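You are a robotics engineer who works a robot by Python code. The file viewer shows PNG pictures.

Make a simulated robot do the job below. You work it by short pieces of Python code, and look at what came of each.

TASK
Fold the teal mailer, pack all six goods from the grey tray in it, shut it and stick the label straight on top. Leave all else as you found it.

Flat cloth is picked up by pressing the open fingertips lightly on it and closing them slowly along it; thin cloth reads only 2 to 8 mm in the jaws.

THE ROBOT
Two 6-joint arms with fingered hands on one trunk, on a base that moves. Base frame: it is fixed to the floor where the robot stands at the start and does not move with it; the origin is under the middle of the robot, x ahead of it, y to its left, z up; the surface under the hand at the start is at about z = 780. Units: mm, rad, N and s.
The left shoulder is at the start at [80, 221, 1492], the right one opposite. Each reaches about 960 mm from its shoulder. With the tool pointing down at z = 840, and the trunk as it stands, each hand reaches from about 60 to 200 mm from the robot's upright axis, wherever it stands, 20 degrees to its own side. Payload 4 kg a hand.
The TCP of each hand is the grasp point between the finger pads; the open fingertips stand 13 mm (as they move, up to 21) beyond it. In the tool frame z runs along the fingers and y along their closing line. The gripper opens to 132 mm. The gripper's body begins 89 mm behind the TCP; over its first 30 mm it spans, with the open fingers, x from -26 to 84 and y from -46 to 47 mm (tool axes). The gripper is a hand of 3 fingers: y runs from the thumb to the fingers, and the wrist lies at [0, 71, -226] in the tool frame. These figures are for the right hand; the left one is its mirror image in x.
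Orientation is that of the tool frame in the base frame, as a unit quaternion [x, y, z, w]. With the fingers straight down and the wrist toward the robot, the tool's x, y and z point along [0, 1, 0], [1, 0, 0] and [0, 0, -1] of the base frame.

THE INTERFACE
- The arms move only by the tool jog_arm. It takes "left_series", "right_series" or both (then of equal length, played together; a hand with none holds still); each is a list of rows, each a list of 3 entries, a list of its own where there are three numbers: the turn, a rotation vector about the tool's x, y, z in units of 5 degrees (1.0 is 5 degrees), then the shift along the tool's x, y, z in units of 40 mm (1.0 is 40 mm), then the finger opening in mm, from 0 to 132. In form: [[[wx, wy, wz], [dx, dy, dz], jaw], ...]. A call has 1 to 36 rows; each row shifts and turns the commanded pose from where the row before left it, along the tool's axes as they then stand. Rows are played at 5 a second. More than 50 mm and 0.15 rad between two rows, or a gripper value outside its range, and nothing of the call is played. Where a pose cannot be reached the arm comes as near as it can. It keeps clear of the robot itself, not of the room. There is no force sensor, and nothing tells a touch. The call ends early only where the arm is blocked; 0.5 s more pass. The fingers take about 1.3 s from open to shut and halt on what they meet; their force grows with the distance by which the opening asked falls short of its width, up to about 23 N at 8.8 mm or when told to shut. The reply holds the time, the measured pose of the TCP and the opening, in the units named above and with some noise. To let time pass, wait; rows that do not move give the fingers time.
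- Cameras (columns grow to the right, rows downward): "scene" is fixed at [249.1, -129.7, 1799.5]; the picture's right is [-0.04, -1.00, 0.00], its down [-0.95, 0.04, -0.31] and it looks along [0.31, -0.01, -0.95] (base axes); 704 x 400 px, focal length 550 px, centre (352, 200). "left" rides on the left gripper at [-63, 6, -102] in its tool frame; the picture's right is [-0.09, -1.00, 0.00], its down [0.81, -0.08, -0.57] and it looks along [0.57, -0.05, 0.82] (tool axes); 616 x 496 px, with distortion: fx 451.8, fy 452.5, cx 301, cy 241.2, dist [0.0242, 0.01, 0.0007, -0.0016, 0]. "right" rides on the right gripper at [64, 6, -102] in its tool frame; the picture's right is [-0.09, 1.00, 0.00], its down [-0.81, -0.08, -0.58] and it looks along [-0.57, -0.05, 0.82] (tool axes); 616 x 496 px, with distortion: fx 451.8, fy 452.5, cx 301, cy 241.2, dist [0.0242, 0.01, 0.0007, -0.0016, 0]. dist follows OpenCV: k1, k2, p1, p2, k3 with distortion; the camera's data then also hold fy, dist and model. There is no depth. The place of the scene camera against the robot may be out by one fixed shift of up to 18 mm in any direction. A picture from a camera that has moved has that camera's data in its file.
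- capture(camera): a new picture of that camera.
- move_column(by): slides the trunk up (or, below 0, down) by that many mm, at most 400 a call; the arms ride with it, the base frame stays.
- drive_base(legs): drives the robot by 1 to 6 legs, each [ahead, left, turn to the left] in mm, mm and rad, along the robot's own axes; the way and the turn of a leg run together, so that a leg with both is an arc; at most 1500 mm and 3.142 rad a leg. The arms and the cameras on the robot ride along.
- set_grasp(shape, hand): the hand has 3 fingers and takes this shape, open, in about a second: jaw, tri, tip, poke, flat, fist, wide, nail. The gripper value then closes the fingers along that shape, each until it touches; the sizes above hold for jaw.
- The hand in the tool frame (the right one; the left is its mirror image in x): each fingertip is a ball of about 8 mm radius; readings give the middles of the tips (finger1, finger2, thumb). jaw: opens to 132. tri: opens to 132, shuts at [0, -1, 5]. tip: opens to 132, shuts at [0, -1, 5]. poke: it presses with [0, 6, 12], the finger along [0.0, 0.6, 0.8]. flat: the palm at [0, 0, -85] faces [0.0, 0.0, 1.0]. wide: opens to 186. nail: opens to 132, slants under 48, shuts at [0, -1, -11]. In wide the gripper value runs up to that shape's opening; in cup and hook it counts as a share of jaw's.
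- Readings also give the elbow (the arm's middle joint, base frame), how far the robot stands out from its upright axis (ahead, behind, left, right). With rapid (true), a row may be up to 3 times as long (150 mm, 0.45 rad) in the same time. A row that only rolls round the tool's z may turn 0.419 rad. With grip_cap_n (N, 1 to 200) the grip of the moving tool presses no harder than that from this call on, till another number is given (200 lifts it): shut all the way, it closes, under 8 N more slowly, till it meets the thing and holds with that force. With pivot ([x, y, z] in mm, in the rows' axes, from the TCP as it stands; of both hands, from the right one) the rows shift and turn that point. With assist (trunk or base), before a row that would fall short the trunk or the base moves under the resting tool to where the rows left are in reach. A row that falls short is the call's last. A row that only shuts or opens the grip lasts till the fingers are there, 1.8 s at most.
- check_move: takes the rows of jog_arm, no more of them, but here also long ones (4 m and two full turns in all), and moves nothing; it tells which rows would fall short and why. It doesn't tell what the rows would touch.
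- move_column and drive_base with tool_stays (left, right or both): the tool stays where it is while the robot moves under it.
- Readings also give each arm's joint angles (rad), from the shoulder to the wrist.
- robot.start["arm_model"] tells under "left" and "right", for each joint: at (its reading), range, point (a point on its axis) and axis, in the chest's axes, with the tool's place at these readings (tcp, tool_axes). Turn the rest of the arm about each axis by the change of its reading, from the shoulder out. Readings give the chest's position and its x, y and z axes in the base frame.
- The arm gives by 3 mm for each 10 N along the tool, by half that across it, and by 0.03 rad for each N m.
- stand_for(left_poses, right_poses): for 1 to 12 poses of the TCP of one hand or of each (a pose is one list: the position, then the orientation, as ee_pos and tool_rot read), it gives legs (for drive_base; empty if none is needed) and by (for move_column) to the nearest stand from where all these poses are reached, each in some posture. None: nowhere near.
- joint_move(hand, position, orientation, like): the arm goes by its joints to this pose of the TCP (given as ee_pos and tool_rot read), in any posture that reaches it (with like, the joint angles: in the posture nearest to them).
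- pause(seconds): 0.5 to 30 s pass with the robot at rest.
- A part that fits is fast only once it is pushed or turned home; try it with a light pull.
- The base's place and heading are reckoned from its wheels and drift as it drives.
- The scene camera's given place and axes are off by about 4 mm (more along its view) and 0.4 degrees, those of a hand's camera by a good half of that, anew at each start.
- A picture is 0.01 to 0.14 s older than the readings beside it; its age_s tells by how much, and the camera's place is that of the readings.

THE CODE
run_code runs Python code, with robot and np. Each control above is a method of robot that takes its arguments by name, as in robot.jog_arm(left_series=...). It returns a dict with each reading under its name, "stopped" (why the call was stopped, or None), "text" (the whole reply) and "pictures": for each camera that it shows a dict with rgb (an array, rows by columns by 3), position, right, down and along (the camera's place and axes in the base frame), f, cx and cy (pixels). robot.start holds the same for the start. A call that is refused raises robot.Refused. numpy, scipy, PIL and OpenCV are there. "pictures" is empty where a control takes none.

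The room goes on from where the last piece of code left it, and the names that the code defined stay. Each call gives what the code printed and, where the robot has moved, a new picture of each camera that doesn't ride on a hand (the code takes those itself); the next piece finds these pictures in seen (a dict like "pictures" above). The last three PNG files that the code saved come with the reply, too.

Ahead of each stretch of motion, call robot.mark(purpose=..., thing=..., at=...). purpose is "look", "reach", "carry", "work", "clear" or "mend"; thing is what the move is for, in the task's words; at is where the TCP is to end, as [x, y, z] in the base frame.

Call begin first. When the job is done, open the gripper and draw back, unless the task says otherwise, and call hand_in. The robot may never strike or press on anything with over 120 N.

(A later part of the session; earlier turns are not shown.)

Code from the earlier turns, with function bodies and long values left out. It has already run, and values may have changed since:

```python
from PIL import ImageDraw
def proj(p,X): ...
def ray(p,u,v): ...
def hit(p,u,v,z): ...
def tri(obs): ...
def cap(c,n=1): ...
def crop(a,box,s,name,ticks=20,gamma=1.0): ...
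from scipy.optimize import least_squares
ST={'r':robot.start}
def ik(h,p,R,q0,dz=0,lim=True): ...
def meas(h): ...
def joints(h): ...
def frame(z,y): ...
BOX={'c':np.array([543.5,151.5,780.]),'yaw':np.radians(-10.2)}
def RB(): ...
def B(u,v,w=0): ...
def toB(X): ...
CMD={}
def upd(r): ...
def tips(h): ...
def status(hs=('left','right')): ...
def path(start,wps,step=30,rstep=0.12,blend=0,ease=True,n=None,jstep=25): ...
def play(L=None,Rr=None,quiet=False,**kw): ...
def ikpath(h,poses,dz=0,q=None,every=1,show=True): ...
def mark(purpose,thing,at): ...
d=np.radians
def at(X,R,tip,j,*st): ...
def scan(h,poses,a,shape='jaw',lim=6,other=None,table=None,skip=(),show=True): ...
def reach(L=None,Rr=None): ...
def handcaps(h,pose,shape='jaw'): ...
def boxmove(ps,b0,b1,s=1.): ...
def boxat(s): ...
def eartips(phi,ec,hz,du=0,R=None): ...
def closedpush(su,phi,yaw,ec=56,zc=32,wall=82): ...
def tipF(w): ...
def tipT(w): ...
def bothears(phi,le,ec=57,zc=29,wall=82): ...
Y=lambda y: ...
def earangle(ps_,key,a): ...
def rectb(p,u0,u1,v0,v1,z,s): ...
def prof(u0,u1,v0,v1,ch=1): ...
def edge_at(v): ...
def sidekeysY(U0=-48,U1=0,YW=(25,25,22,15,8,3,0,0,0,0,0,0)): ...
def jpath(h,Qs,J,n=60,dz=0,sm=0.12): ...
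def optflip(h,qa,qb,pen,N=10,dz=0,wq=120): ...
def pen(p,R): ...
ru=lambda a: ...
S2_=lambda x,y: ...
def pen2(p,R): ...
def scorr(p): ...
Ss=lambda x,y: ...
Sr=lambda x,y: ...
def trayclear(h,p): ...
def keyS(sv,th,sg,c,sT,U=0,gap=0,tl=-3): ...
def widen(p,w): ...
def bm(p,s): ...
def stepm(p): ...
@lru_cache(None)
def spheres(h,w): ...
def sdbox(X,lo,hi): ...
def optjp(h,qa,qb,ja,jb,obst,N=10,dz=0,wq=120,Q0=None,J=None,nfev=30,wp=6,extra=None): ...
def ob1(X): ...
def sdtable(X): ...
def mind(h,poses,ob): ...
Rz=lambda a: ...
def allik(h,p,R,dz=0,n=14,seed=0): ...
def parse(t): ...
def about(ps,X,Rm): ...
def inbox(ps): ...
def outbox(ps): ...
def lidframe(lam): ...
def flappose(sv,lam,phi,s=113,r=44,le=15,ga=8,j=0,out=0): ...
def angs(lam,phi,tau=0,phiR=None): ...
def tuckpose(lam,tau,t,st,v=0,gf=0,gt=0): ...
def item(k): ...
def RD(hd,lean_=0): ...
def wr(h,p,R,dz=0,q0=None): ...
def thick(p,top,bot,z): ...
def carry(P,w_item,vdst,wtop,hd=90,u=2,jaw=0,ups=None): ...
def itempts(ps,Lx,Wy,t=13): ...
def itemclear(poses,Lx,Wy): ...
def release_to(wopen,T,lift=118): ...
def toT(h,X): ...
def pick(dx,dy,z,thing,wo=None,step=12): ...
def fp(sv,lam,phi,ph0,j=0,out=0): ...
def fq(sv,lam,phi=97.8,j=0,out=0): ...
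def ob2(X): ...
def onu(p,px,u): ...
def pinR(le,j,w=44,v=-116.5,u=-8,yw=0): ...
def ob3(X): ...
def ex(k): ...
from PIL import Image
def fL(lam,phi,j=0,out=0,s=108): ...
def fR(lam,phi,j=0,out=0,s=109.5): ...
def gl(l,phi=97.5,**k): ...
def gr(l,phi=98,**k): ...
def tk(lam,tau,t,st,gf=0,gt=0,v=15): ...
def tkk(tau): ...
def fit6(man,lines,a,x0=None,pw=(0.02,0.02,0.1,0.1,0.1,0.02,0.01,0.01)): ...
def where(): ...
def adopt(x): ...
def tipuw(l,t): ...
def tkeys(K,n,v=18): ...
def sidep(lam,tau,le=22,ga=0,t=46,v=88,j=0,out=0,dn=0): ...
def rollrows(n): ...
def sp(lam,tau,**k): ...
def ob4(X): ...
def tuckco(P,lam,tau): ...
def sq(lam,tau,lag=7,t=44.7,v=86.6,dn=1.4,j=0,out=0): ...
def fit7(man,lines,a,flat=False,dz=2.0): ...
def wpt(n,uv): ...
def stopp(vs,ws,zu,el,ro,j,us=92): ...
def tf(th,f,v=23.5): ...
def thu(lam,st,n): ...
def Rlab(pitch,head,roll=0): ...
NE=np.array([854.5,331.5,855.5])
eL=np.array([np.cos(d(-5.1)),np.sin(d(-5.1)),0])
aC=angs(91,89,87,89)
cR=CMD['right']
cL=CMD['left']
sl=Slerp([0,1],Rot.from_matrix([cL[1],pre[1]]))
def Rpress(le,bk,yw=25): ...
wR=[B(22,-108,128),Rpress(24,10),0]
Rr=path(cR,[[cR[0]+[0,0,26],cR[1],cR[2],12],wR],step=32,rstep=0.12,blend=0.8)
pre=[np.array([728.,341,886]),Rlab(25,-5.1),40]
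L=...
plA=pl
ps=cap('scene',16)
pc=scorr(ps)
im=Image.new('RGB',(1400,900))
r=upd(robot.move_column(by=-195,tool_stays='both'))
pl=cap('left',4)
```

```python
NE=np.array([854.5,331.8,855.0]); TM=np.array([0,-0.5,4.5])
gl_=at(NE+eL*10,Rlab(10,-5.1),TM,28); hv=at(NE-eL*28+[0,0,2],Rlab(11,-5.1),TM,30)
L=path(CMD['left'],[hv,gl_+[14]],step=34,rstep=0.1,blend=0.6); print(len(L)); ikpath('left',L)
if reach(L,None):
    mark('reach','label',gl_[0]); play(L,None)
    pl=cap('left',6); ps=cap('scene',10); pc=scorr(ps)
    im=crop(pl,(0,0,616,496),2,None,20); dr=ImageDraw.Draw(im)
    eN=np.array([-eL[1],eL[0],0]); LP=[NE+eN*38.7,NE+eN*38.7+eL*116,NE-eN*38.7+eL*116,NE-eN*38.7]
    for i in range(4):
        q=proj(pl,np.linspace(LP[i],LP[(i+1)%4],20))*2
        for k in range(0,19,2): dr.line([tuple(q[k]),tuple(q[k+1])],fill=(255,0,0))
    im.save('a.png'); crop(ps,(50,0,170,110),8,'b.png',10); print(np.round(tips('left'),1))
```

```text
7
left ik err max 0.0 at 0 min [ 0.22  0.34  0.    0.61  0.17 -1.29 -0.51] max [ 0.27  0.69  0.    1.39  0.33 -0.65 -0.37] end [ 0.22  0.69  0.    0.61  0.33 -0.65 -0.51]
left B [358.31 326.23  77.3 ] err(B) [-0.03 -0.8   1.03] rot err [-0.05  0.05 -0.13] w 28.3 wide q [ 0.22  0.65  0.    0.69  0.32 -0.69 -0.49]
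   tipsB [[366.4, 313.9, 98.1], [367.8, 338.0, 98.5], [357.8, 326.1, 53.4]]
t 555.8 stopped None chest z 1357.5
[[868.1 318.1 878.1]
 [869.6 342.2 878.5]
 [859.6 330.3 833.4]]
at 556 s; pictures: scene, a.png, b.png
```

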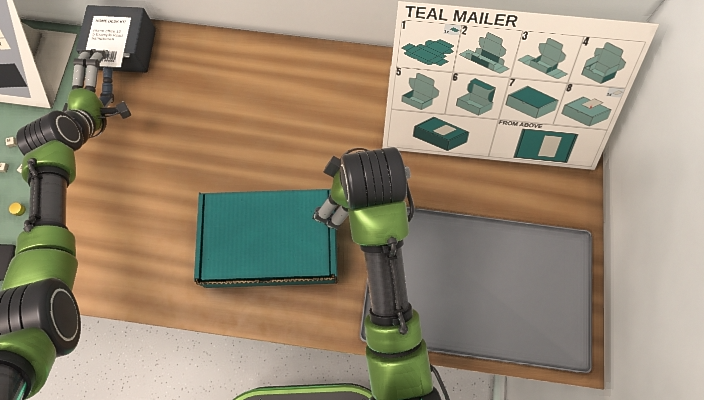

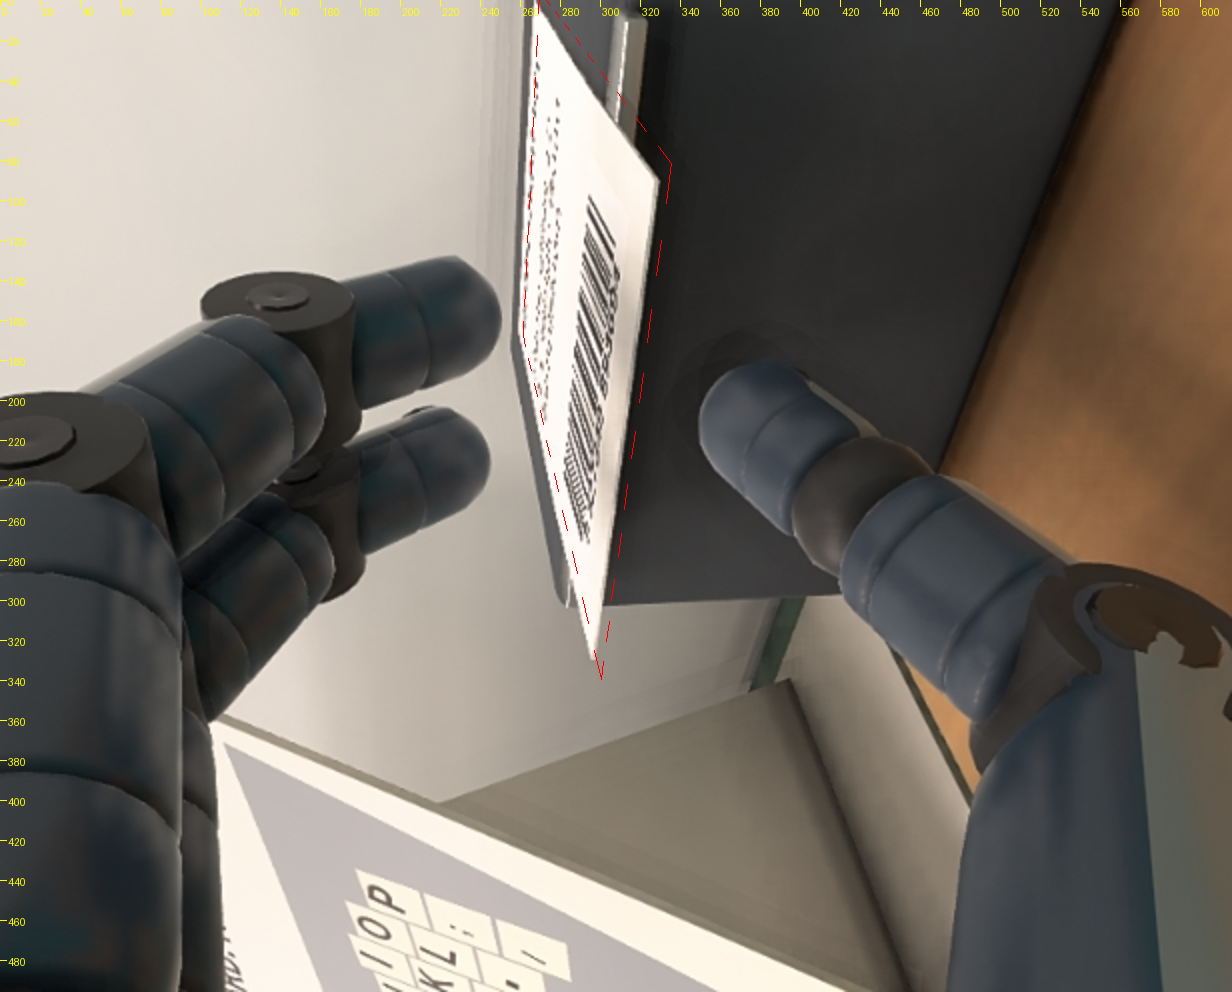

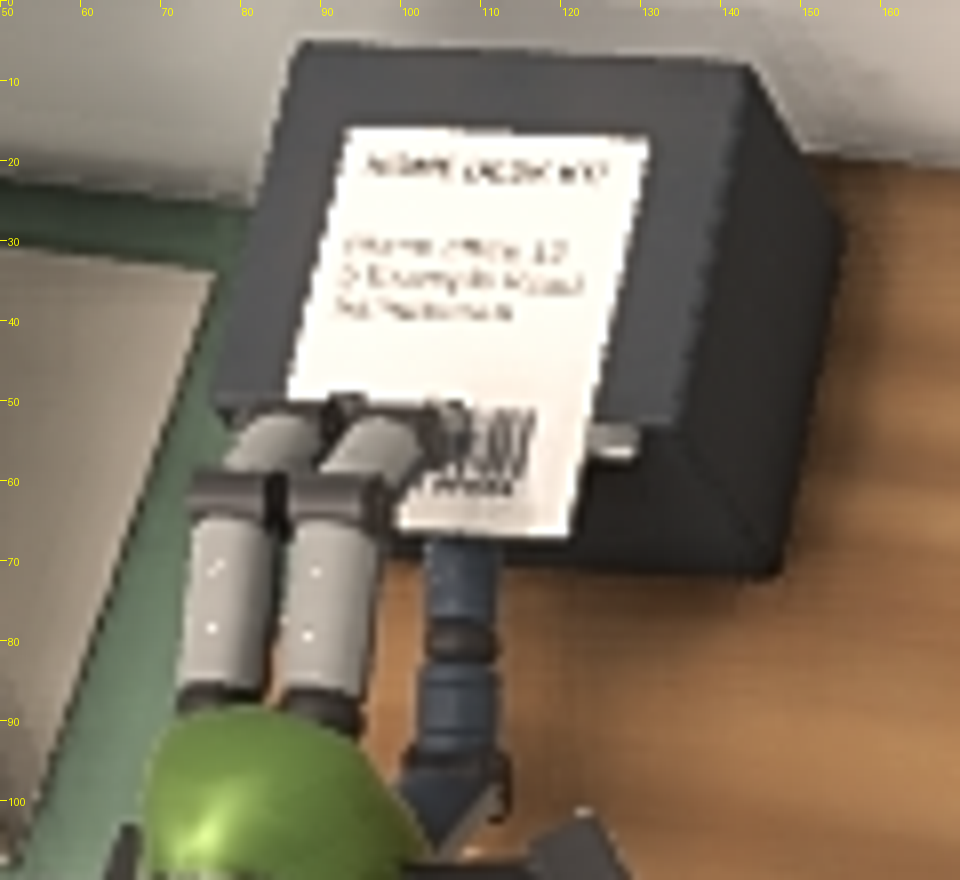

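```python
cLp=tri([(pc,81.8,65.6),(pl,296.5,329)]); cRp=tri([(pc,121,67.2),(pl,329,90)]); print(cLp,cRp,tri([(plA,248,151.5),(pl,296.5,329)]))
print(np.linalg.norm(cLp[0]-cRp[0]),toT('left',cLp[0]),toT('left',cRp[0]))
a=ray(pl,296.5,329); b=ray(pl,329,90); o=np.array(pl['position'])
for W_ in (75,76.2,77.5):
    s=least_squares(lambda x:np.r_[np.linalg.norm(a*x[0]-b*x[1])-W_,(a*x[0]-b*x[1])@eL],[150,100]).x
    A=o+a*s[0]; Bq=o+b*s[1]; print(W_,np.round(A,1),np.round(Bq,1),np.round(toT('left',(A+Bq)/2),1))
print(hit(pl,310,14,855),hit(pl,285.5,303,855))
```

```text
(array([858.36, 368.59, 856.16]), [array([ 0.7, -0.6]), array([0.5, 5.9])]) (array([850.54, 293.88, 856.09]), [array([-0.5, -0. ]), array([ 2. , -4.6])]) (array([864.59, 372.43, 853.85]), [array([-2.1, -0.5]), array([3.4, 1.3])])
75.11966180390857 [37.8 -2.  -4.9] [-37.3  -2.3  -5.9]
75 [863.5 370.8 855.3] [856.8 296.1 854.8] [ 3.  -2.3  0.2]
76.2 [865.2 372.3 854.9] [858.4 296.4 854.3] [ 4.  -2.4  1.8]
77.5 [867.  374.  854.4] [860.1 296.8 853.9] [ 5.2 -2.6  3.5]
[882.81 283.2  855.  ] [885.49 377.74 855.  ]
at 556 s; pictures: none, as the robot has not moved
```

```python
ps=cap('scene',24); pc=scorr(ps); s_=14; bx=(70,40,130,100)
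im=crop(ps,bx,s_,None,10,gamma=0.7); dr=ImageDraw.Draw(im)
def circ(P,r,col):
    q=(proj(pc,P)-bx[:2])*s_; rr=r*550/((P-pc['position'])@pc['along'])*s_; dr.ellipse([q[0]-rr,q[1]-rr,q[0]+rr,q[1]+rr],outline=col)
for t in tips('left'): circ(t,8.3,(255,0,0))
mp,mR=meas('left')[:2]
for n,A,Bb,r in handcaps('left',[mp,mR,28.3]):
    if n[:2] in('f1','f2','th'): circ(B(*Bb),r,(0,255,0))
im.save('a.png')
for z in (854,856): print(toT('left',hit(pc,101,66.4,z)))
print(np.round(toT('left',np.array(pl['position'])),1))
for P,r in zip(tips('left'),(8,8,9)): print(proj(pl,P))
```

```text
[ 2.2 -4.1 -4.5]
[ 1.1 -2.4 -6. ]
[ -64.4    6.3 -100.6]
[220.95 164.89]
[220.2  242.73]
[388.4  220.12]
at 556 s; pictures: a.png
```

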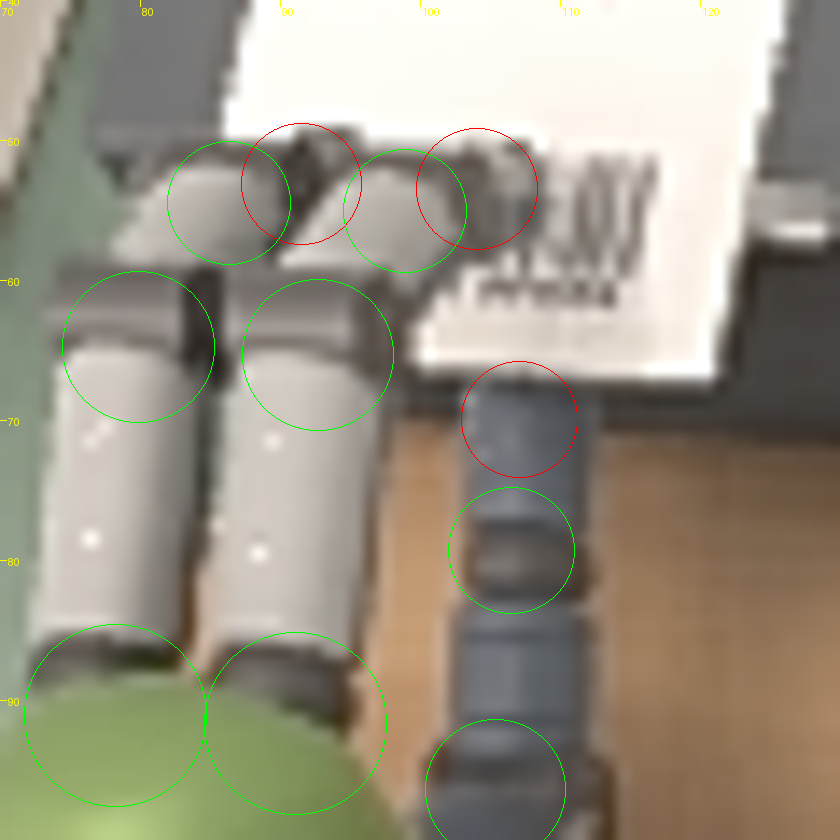

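```python
c=CMD['left']; p1=c[0]+eL*5+eN*1.5
L=[[c[0]+(p1-c[0])*0.6,c[1],22],[p1,c[1],12],[p1,c[1],0],[p1,c[1],0],[p1,c[1],0]]
mark('reach','label',p1); play(L,None,grip_cap_n=200)
pl=cap('left',6); ps=cap('scene',10)
crop(pl,(150,0,500,400),2.6,'a.png',20); crop(ps,(50,0,170,110),7,'b.png',10); print(ST['r']['left_fingertips'])
```

```text
left B [366.41 327.98  78.4 ] err(B) [ 2.95 -0.13  2.13] rot err [-0.12 -0.23 -0.07] w 0.0 wide q [ 0.22  0.69  0.    0.62  0.33 -0.66 -0.5 ]
   tipsB [[370.5, 316.3, 83.0], [373.4, 339.3, 83.5], [368.1, 327.2, 72.0]]
t 558.1 stopped None chest z 1357.5
[[-11.3, 5.4, 4.2], [11.9, 6.1, 5.0], [-0.6, -6.0, 2.8]]
at 558 s; pictures: scene, a.png, b.png
```

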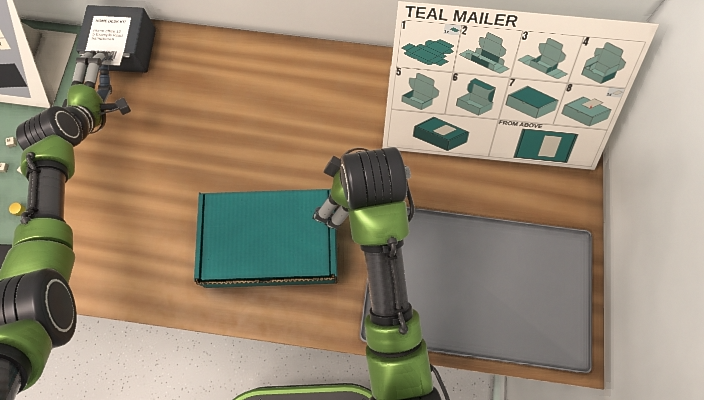

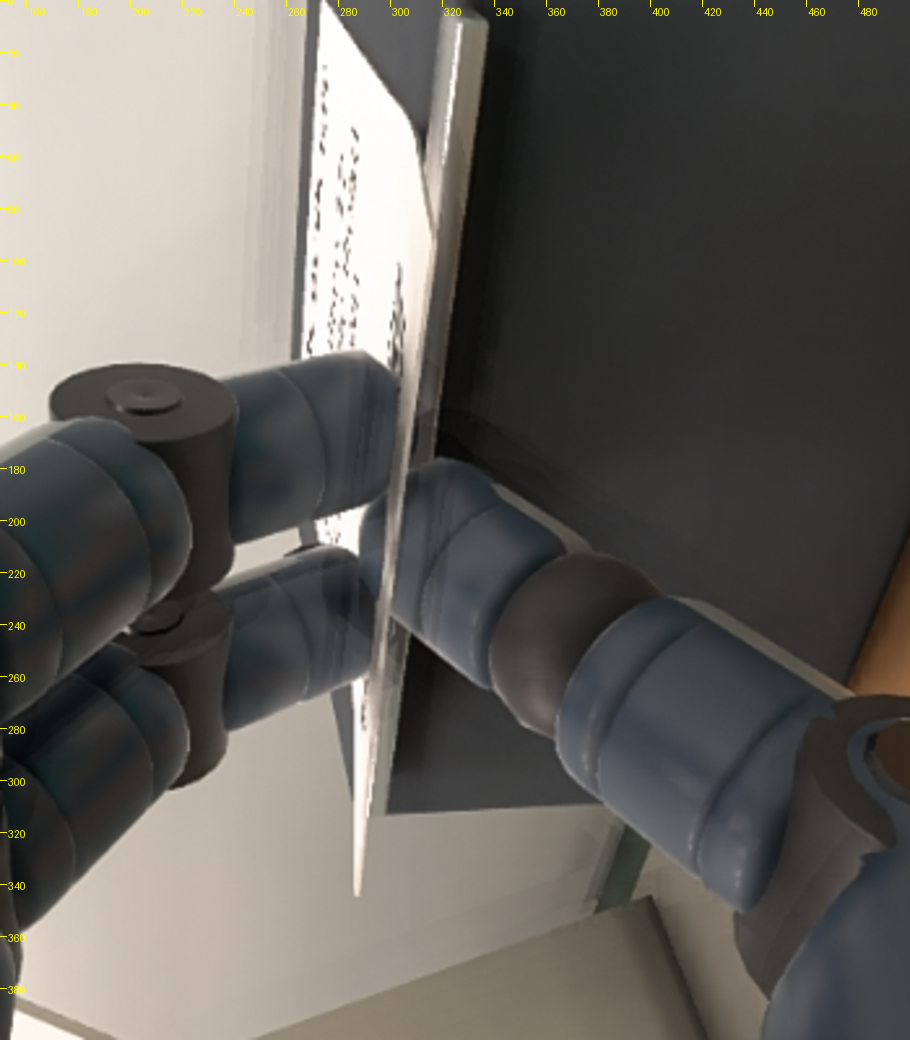

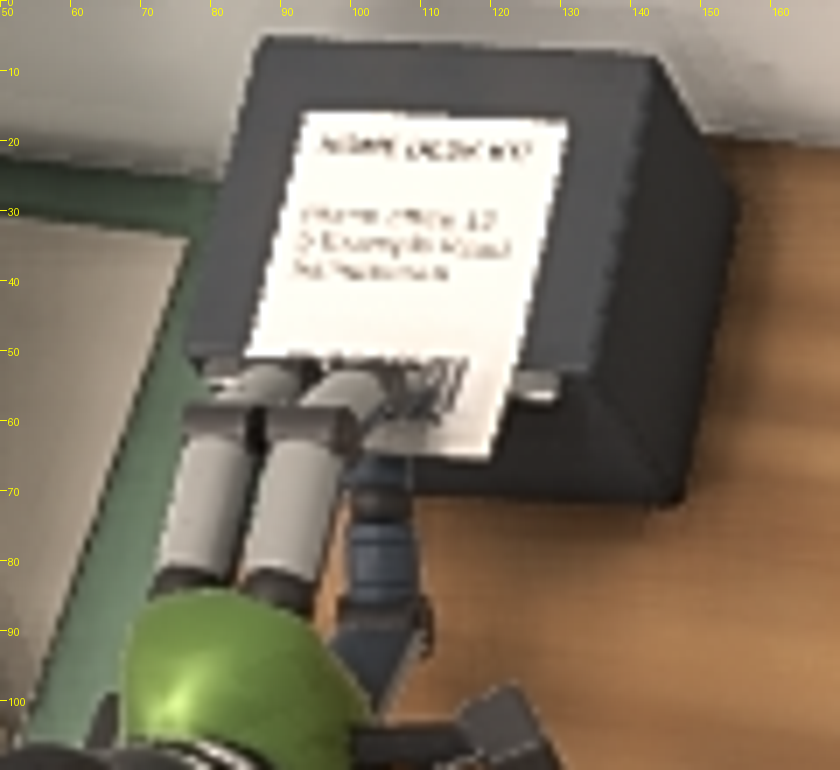

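```python
c=CMD['left']; P0=c[0]+c[1]@TM; print(P0)
def peel(h,dl,pi_): return at(P0+eL*dl+[0,0,h],Rlab(pi_,-5.1),TM,0)
L=path(c,[peel(30,8,20)],step=7,rstep=0.06); print(len(L))
if reach(L,None):
    mark('work','label, peel it off the dispenser',peel(70,22,28)[0]); play(L,None)
    pl=cap('left',6); ps=cap('scene',10)
    crop(pl,(150,0,616,400),2.4,'a.png',20); crop(ps,(40,0,170,110),7,'b.png',10); print(ST['r']['left_fingertips'])
```

```text
[869.57 331.96 855.  ]
6
left B [371.3 328.4 107.8] err(B) [-0.41  0.99  0.79] rot err [-0.25 -0.11  0.08] w 0.0 wide q [ 0.21  0.74  0.    0.73  0.18 -0.97 -0.36]
   tipsB [[376.1, 316.7, 111.5], [379.0, 339.7, 111.8], [372.0, 328.9, 103.3]]
t 559.9 stopped None chest z 1357.5
[[-11.3, 5.4, 4.2], [11.9, 6.1, 5.0], [0.6, -4.0, 2.1]]
at 560 s; pictures: scene, a.png, b.png
```

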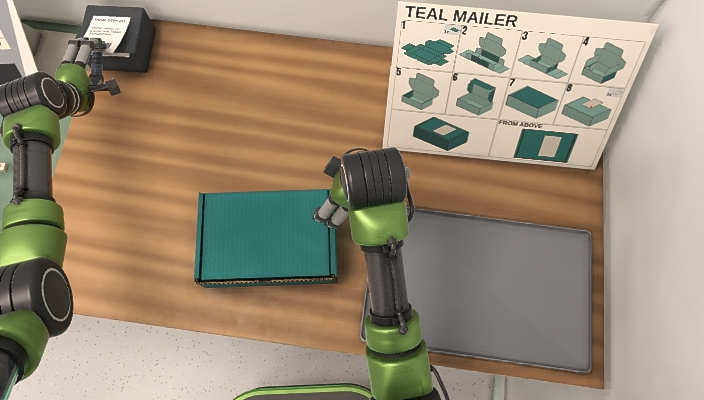

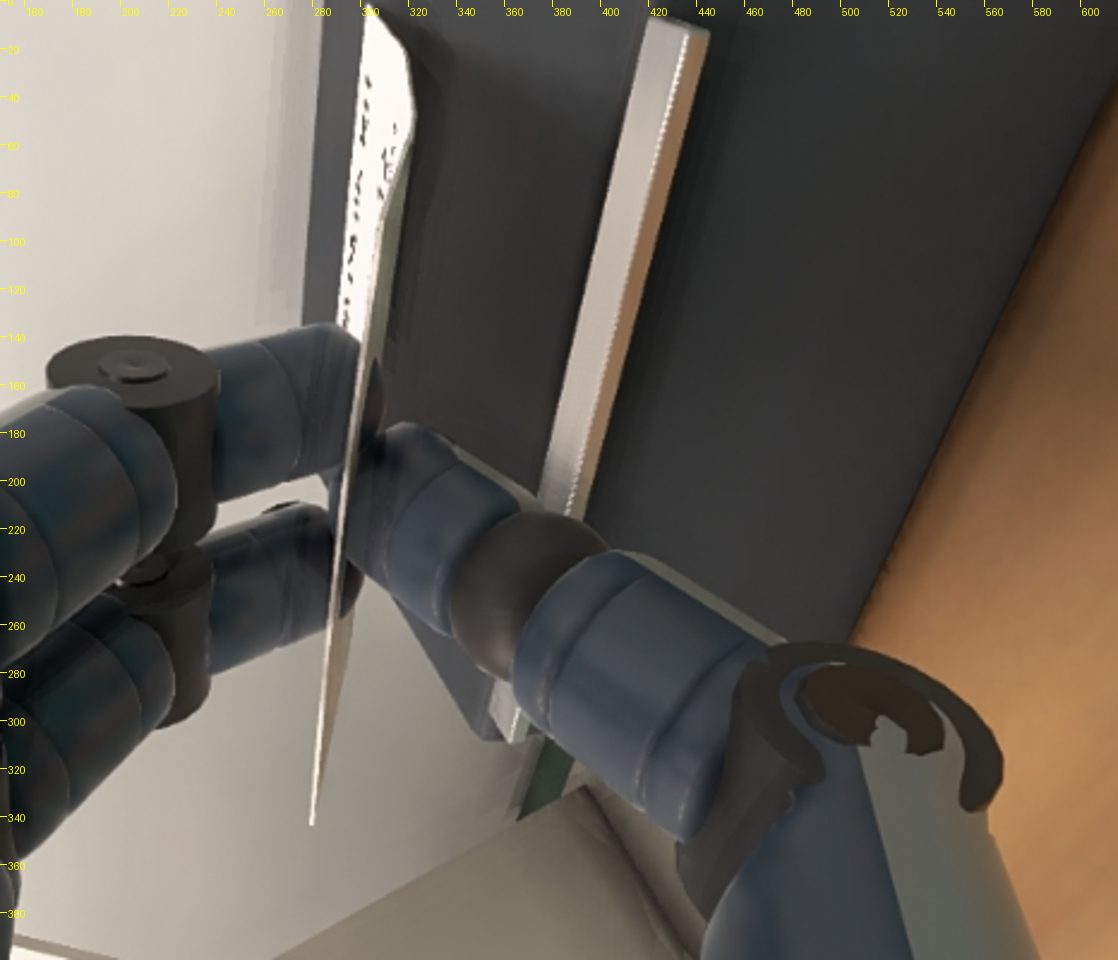

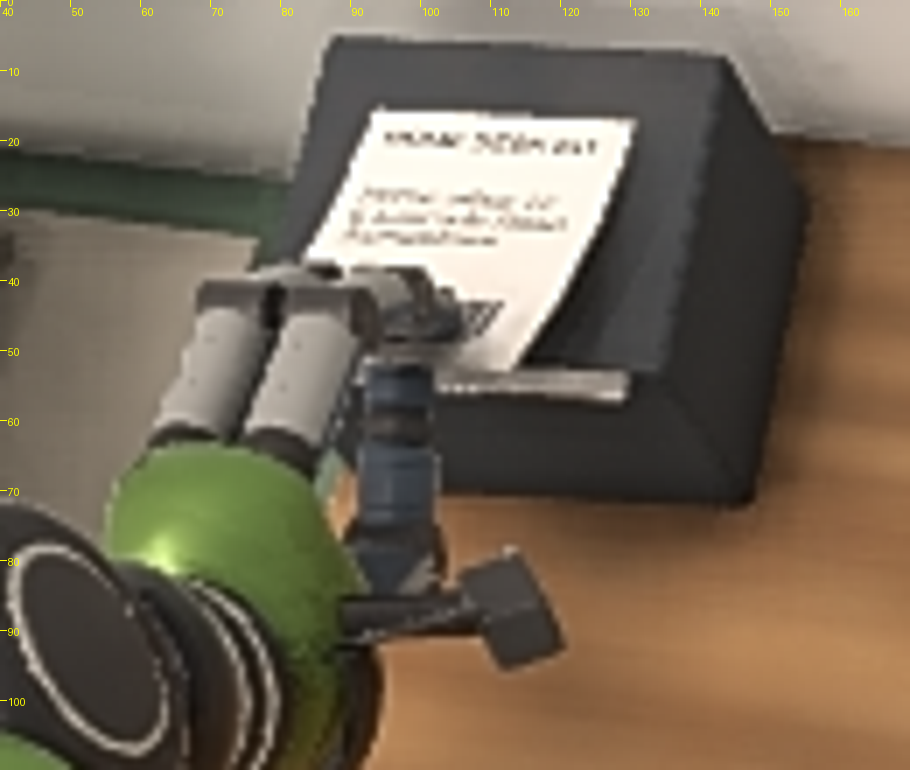

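```python
L=path(CMD['left'],[peel(55,12,24),peel(72,2,24)],step=9,rstep=0.06,blend=0.8); print(len(L))
if reach(L,None):
    play(L,None,grip_cap_n=8)
    pl=cap('left',6); ps=cap('scene',10)
    crop(pl,(150,0,616,400),2.4,'a.png',20); crop(ps,(20,0,170,110),7,'b.png',10); print(ST['r']['left_fingertips'])
```

```text
7
left B [366.6  328.18 150.7 ] err(B) [0.72 0.27 1.41] rot err [-0.21 -0.25  0.04] w 0.0 wide q [ 0.21  0.73  0.    0.92  0.14 -1.2  -0.31]
   tipsB [[371.7, 316.4, 154.0], [374.6, 339.5, 154.2], [367.4, 327.9, 142.9]]
t 561.6 stopped None chest z 1357.5
[[-11.3, 5.4, 4.2], [11.9, 6.1, 5.0], [-0.2, -6.8, 3.9]]
at 562 s; pictures: scene, a.png, b.png
```

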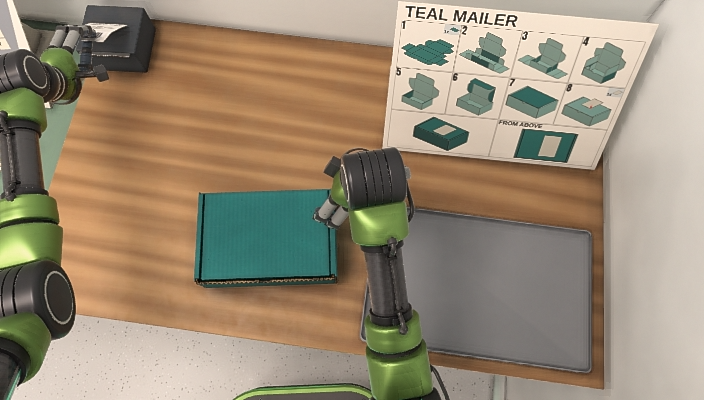

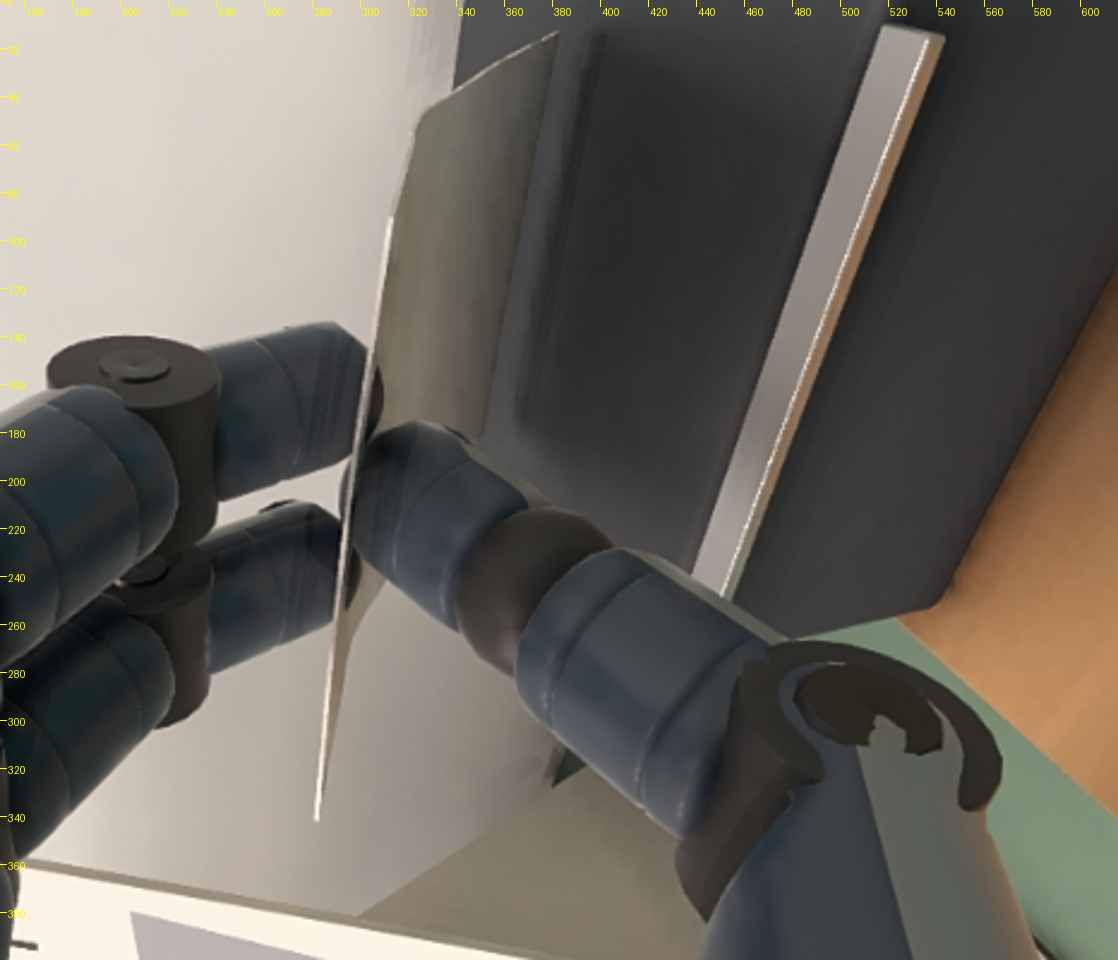

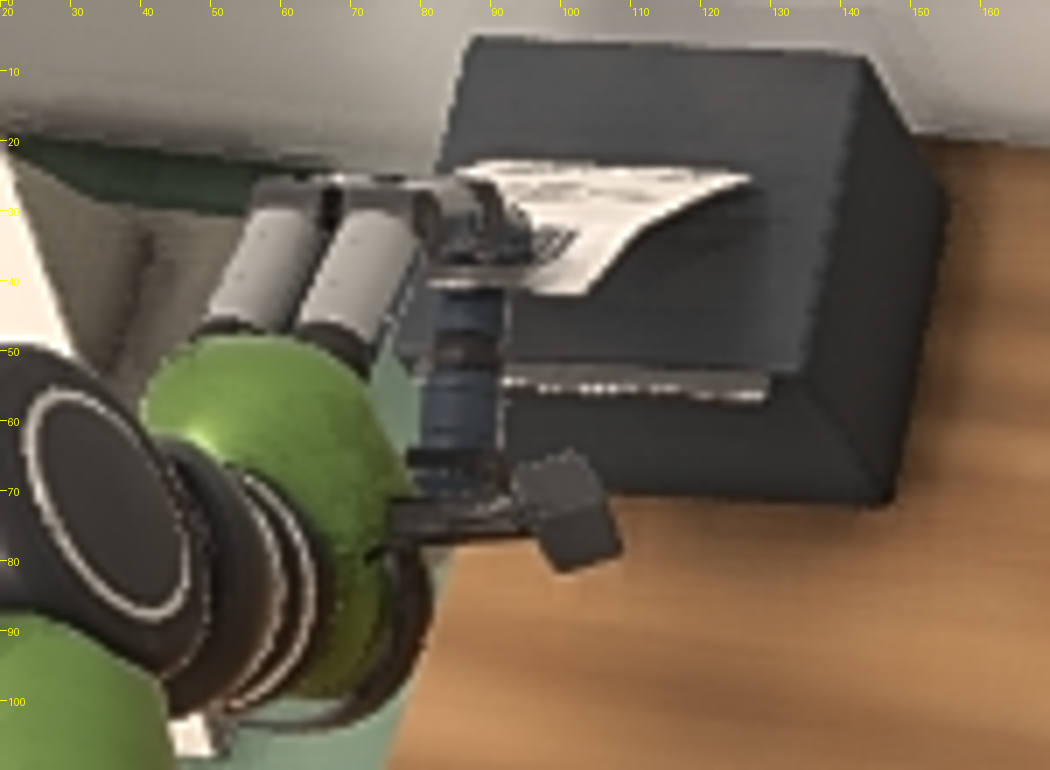

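```python
pc=scorr(cap('scene',16))
FR=tri([(pc,127,25.3),(pl,382,13.5)]); NR=tri([(pc,104,42),(pl,312.5,89)]); print(FR,NR)
mp,mR=meas('left')[:2]; Pm=mp+mR@TM
def lab(X): X=X-Pm; return np.round([X@eL,X@eN,X[2]],1)
print('far R',lab(FR[0]),'near R',lab(NR[0]),'tool',toT('left',FR[0]),toT('left',NR[0]))
o=np.array(pl['position'])
def onside(px,side):
    r_=ray(pl,*px); return o+r_*(side-(o-Pm)@eN)/(r_@eN)
for sd in (-36,-38):
    print(sd,[lab(onside(px,sd)).tolist() for px in ((312.5,89),(318,68),(323,52),(329,44),(358,25),(382,13.5))])
print([lab(onside((282,342),sd)) for sd in (38,40)])
# far edge direction from the scene, at the height of the far right corner
A=hit(pc,127,25.3,FR[0][2]); Bq=hit(pc,92,23.2,FR[0][2]); print(np.degrees(np.arctan2(*(Bq-A)[[1,0]]))-90)
A=hit(pc,104,42,NR[0][2]); Bq=hit(pc,82,40.6,NR[0][2]); print(np.degrees(np.arctan2(*(Bq-A)[[1,0]]))-90)
```

```text
(array([941.8 , 287.17, 864.11]), [array([-0.7, -0.4]), array([ 3., -3.])]) (array([853.92, 294.02, 936.39]), [array([-1.1, -0.2]), array([ 4.6, -8.9])])
far R [ 73.2 -38.5 -64.3] near R [-14.9 -39.5   8. ] tool [-38.4 -30.   97.4] [-39.5   0.6 -12.3]
-36 [[-9.4, -36.0, 5.9], [5.7, -36.0, -2.6], [20.6, -36.0, -11.3], [29.6, -36.0, -17.6], [57.7, -36.0, -43.6], [82.3, -36.0, -69.3]]
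-38 [[-15.5, -38.0, 9.0], [-1.4, -38.0, 1.1], [12.4, -38.0, -7.0], [20.8, -38.0, -12.9], [46.9, -38.0, -37.0], [69.8, -38.0, -60.9]]
[array([-12.3,  38. ,   8.3]), array([-10.7,  40. ,   7.4])]
-6.3581961258557556
-6.547409766862842
at 562 s; pictures: none, as the robot has not moved
```

```python
ps=cap('scene',24); pc=scorr(ps)
crop(ps,(188,182,344,294),8.5,'a.png',10,gamma=0.6)
for nm,px in dict(BL=(199.6,192.8),FL=(194.6,282),FR=(336.6,279),BR=(333.6,188.5)).items(): print(nm,np.round(toB(hit(pc,*px,861)),1))
for nm,px in dict(lidBL=(204.8,193.8),lidFL=(201.8,279.7),lidFR=(329.3,275.3),lidBR=(327.5,189.6)).items(): print(nm,np.round(toB(hit(pc,*px,859)),1))
crop(ps,(490,115,600,172),12,'b.png',10)
```

```text
BL [ 81.2 120.4  81. ]
FL [-80.1 120.8  81. ]
FR [ -83.6 -122.1   81. ]
BR [  80.8 -121.2   81. ]
lidBL [ 79.7 111.4  79. ]
lidFL [-76.2 109.3  79. ]
lidFR [ -76.4 -109.7   79. ]
lidBR [  79.8 -110.    79. ]
at 562 s; pictures: a.png, b.png
```

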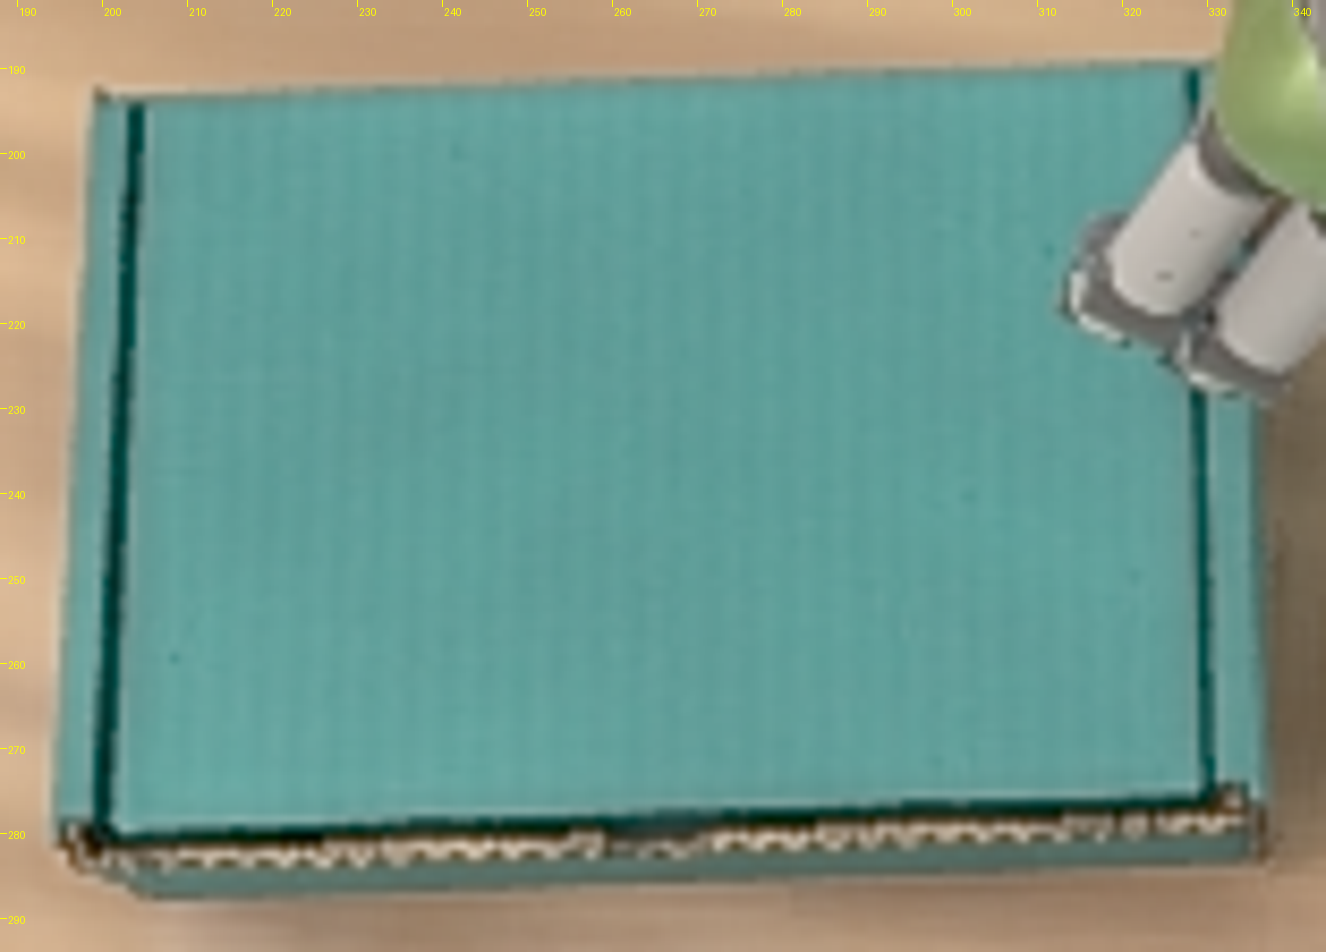

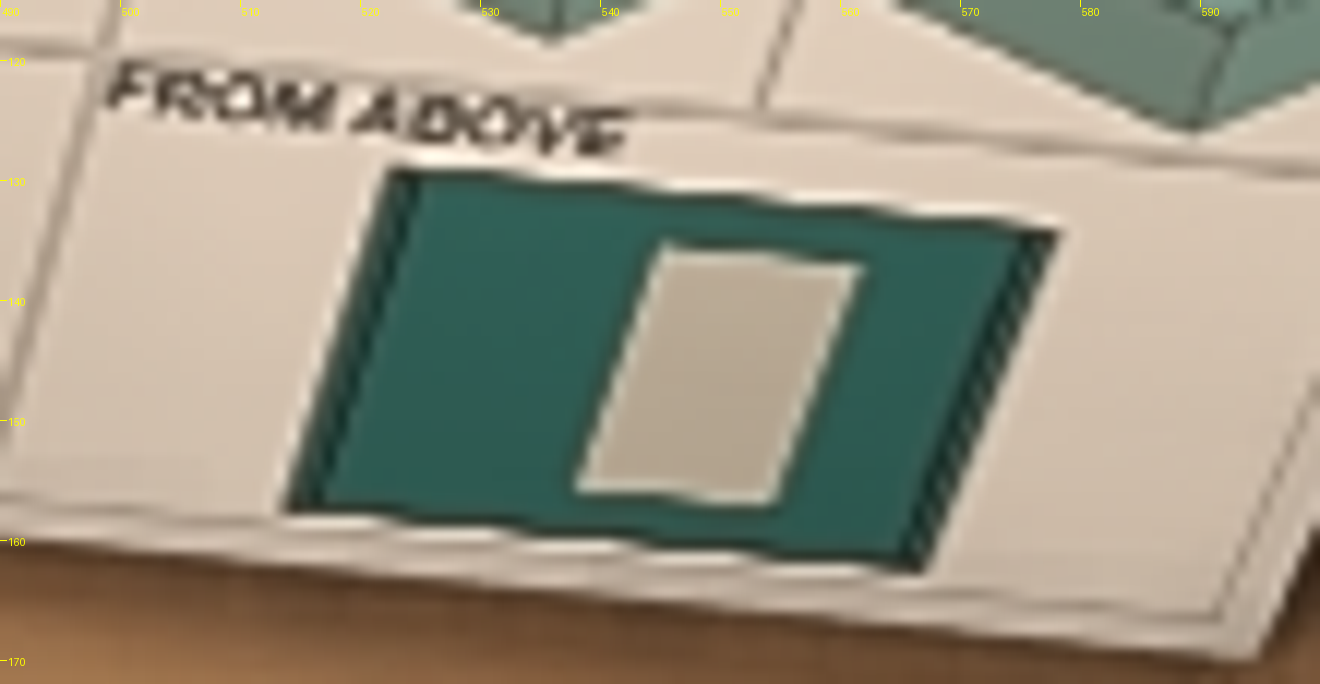

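```python
import cv2
Hh=cv2.getPerspectiveTransform(np.float32([(522.5,129),(578.3,134.2),(567,162.7),(513.5,157.7)]),np.float32([(82,122),(82,-122),(-82,-122),(-82,122)]))
q=cv2.perspectiveTransform(np.float32([[(545,135),(562,137),(554.7,157),(538,155.8)]]),Hh)[0]; print(np.round(q,1),q.mean(0))
yawB=np.degrees(BOX['yaw']); print(yawB)
VL=float(q.mean(0)[1])
def lp(u,w,pi_,j=0,v=None,hd=0.6): return at(B(u,VL if v is None else v,w),Rlab(pi_,yawB+hd),TM,j)
hov=lp(-14,157,24)
L=path(CMD['left'],[[np.array([790.,290,950]),Rlab(24,-4),0],[hov[0]+[28,50,14],hov[1],0],hov+[16]],step=34,rstep=0.1,blend=1.2)
Ld=[lp(-14,143,24),lp(-27,128,27),lp(-36,114,32),lp(-39,106,36)]
print(len(L),[list(map(int,toB(p[0]))) for p in L]); Qq,_=ikpath('left',L+Ld); print(np.round(Qq[-6:],2))
scan('left',L+Ld,aC,lim=20,other=('right',[CMD['right']])); print(reach(L+path(hov,Ld,step=10),None))
```

```text
[[ 61.1  17.8]
 [ 58.9 -57.6]
 [-55.8 -58.4]
 [-57.9  16.7]] [  1.56 -20.37]
-0.3152762941581648
19 [[351, 320, 153], [323, 304, 160], [296, 287, 166], [270, 268, 169], [245, 246, 170], [221, 223, 170], [197, 201, 171], [172, 179, 171], [148, 157, 171], [124, 134, 171], [99, 112, 172], [75, 90, 172], [51, 67, 172], [28, 46, 172], [11, 27, 171], [0, 12, 168], [-6, 0, 164], [-14, -13, 161], [-17, -20, 159]]
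left ik err max 0.0 at 1 min [-0.81 -0.12  0.    1.   -0.33 -1.79 -0.3 ] max [ 0.2   0.68  0.    2.17  0.13 -1.24  0.75] end [-0.78 -0.09  0.    2.06 -0.18 -1.79  0.73]
[[-0.78 -0.1   0.    2.13 -0.32 -1.69  0.7 ]
 [-0.81 -0.1   0.    2.12 -0.33 -1.69  0.72]
 [-0.81 -0.11  0.    2.09 -0.32 -1.65  0.73]
 [-0.81 -0.12  0.    2.08 -0.29 -1.67  0.75]
 [-0.8  -0.11  0.    2.07 -0.23 -1.74  0.74]
 [-0.78 -0.09  0.    2.06 -0.18 -1.79  0.73]]
left near: [(12.8, 22, 'thd', 'lid'), (13.1, 22, 'thm', 'F'), (13.5, 22, 'thm', 'lid'), (14.2, 22, 'thm', 'tuck'), (16.6, 22, 'thd', 'tuck'), (18.1, 22, 'thp', 'F'), (19.6, 22, 'thd', 'F')]
True
at 562 s; pictures: scene
```

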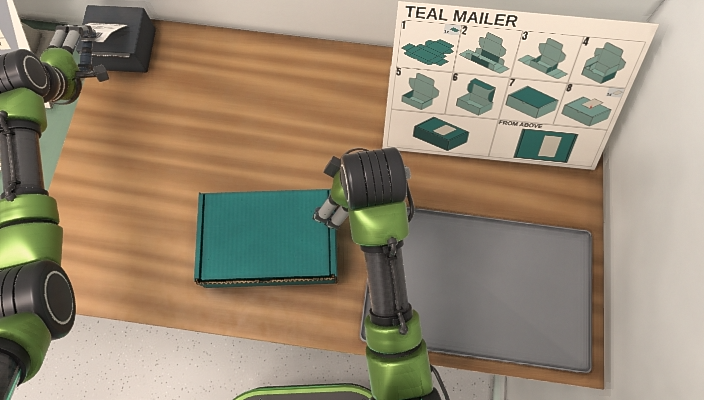

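```python
mark('carry','label',lp(-39,102,36)[0]); play(L,None)
pl=cap('left',6); ps=cap('scene',12); pr=cap('right',4); pc=scorr(ps)
TG=[B(60,VL+37.7,80),B(60,VL-37.7,80),B(-57,VL-37.7,80),B(-57,VL+37.7,80)]
def ov2(p,box,s,name,g=1.0):
    im=crop(p,box,s,None,20 if s<5 else 10,gamma=g); dr=ImageDraw.Draw(im)
    for i in range(4):
        q=(proj(p,np.linspace(TG[i],TG[(i+1)%4],24))-box[:2])*s
        for k in range(0,23,2):
            if np.abs(q[k:k+2]).max()<4000: dr.line([tuple(q[k]),tuple(q[k+1])],fill=(255,0,0))
    im.save(name)
ov2(pl,(150,0,616,400),2.2,'a.png'); ov2(pc,(188,170,350,300),7,'b.png'); ov2(pr,(0,0,616,496),1.7,'c.png')
```

```text
left B [-17.08 -21.84 160.5 ] err(B) [ 0.83 -1.43  1.21] rot err [ 0.16 -0.1  -0.08] w 0.0 wide q [-0.81 -0.1   0.    2.12 -0.33 -1.7   0.72]
   tipsB [[-10.9, -33.1, 163.7], [-10.1, -9.9, 164.1], [-16.3, -22.0, 152.7]]
t 566.4 stopped None chest z 1357.2
at 566 s; pictures: scene, a.png, b.png, c.png
```

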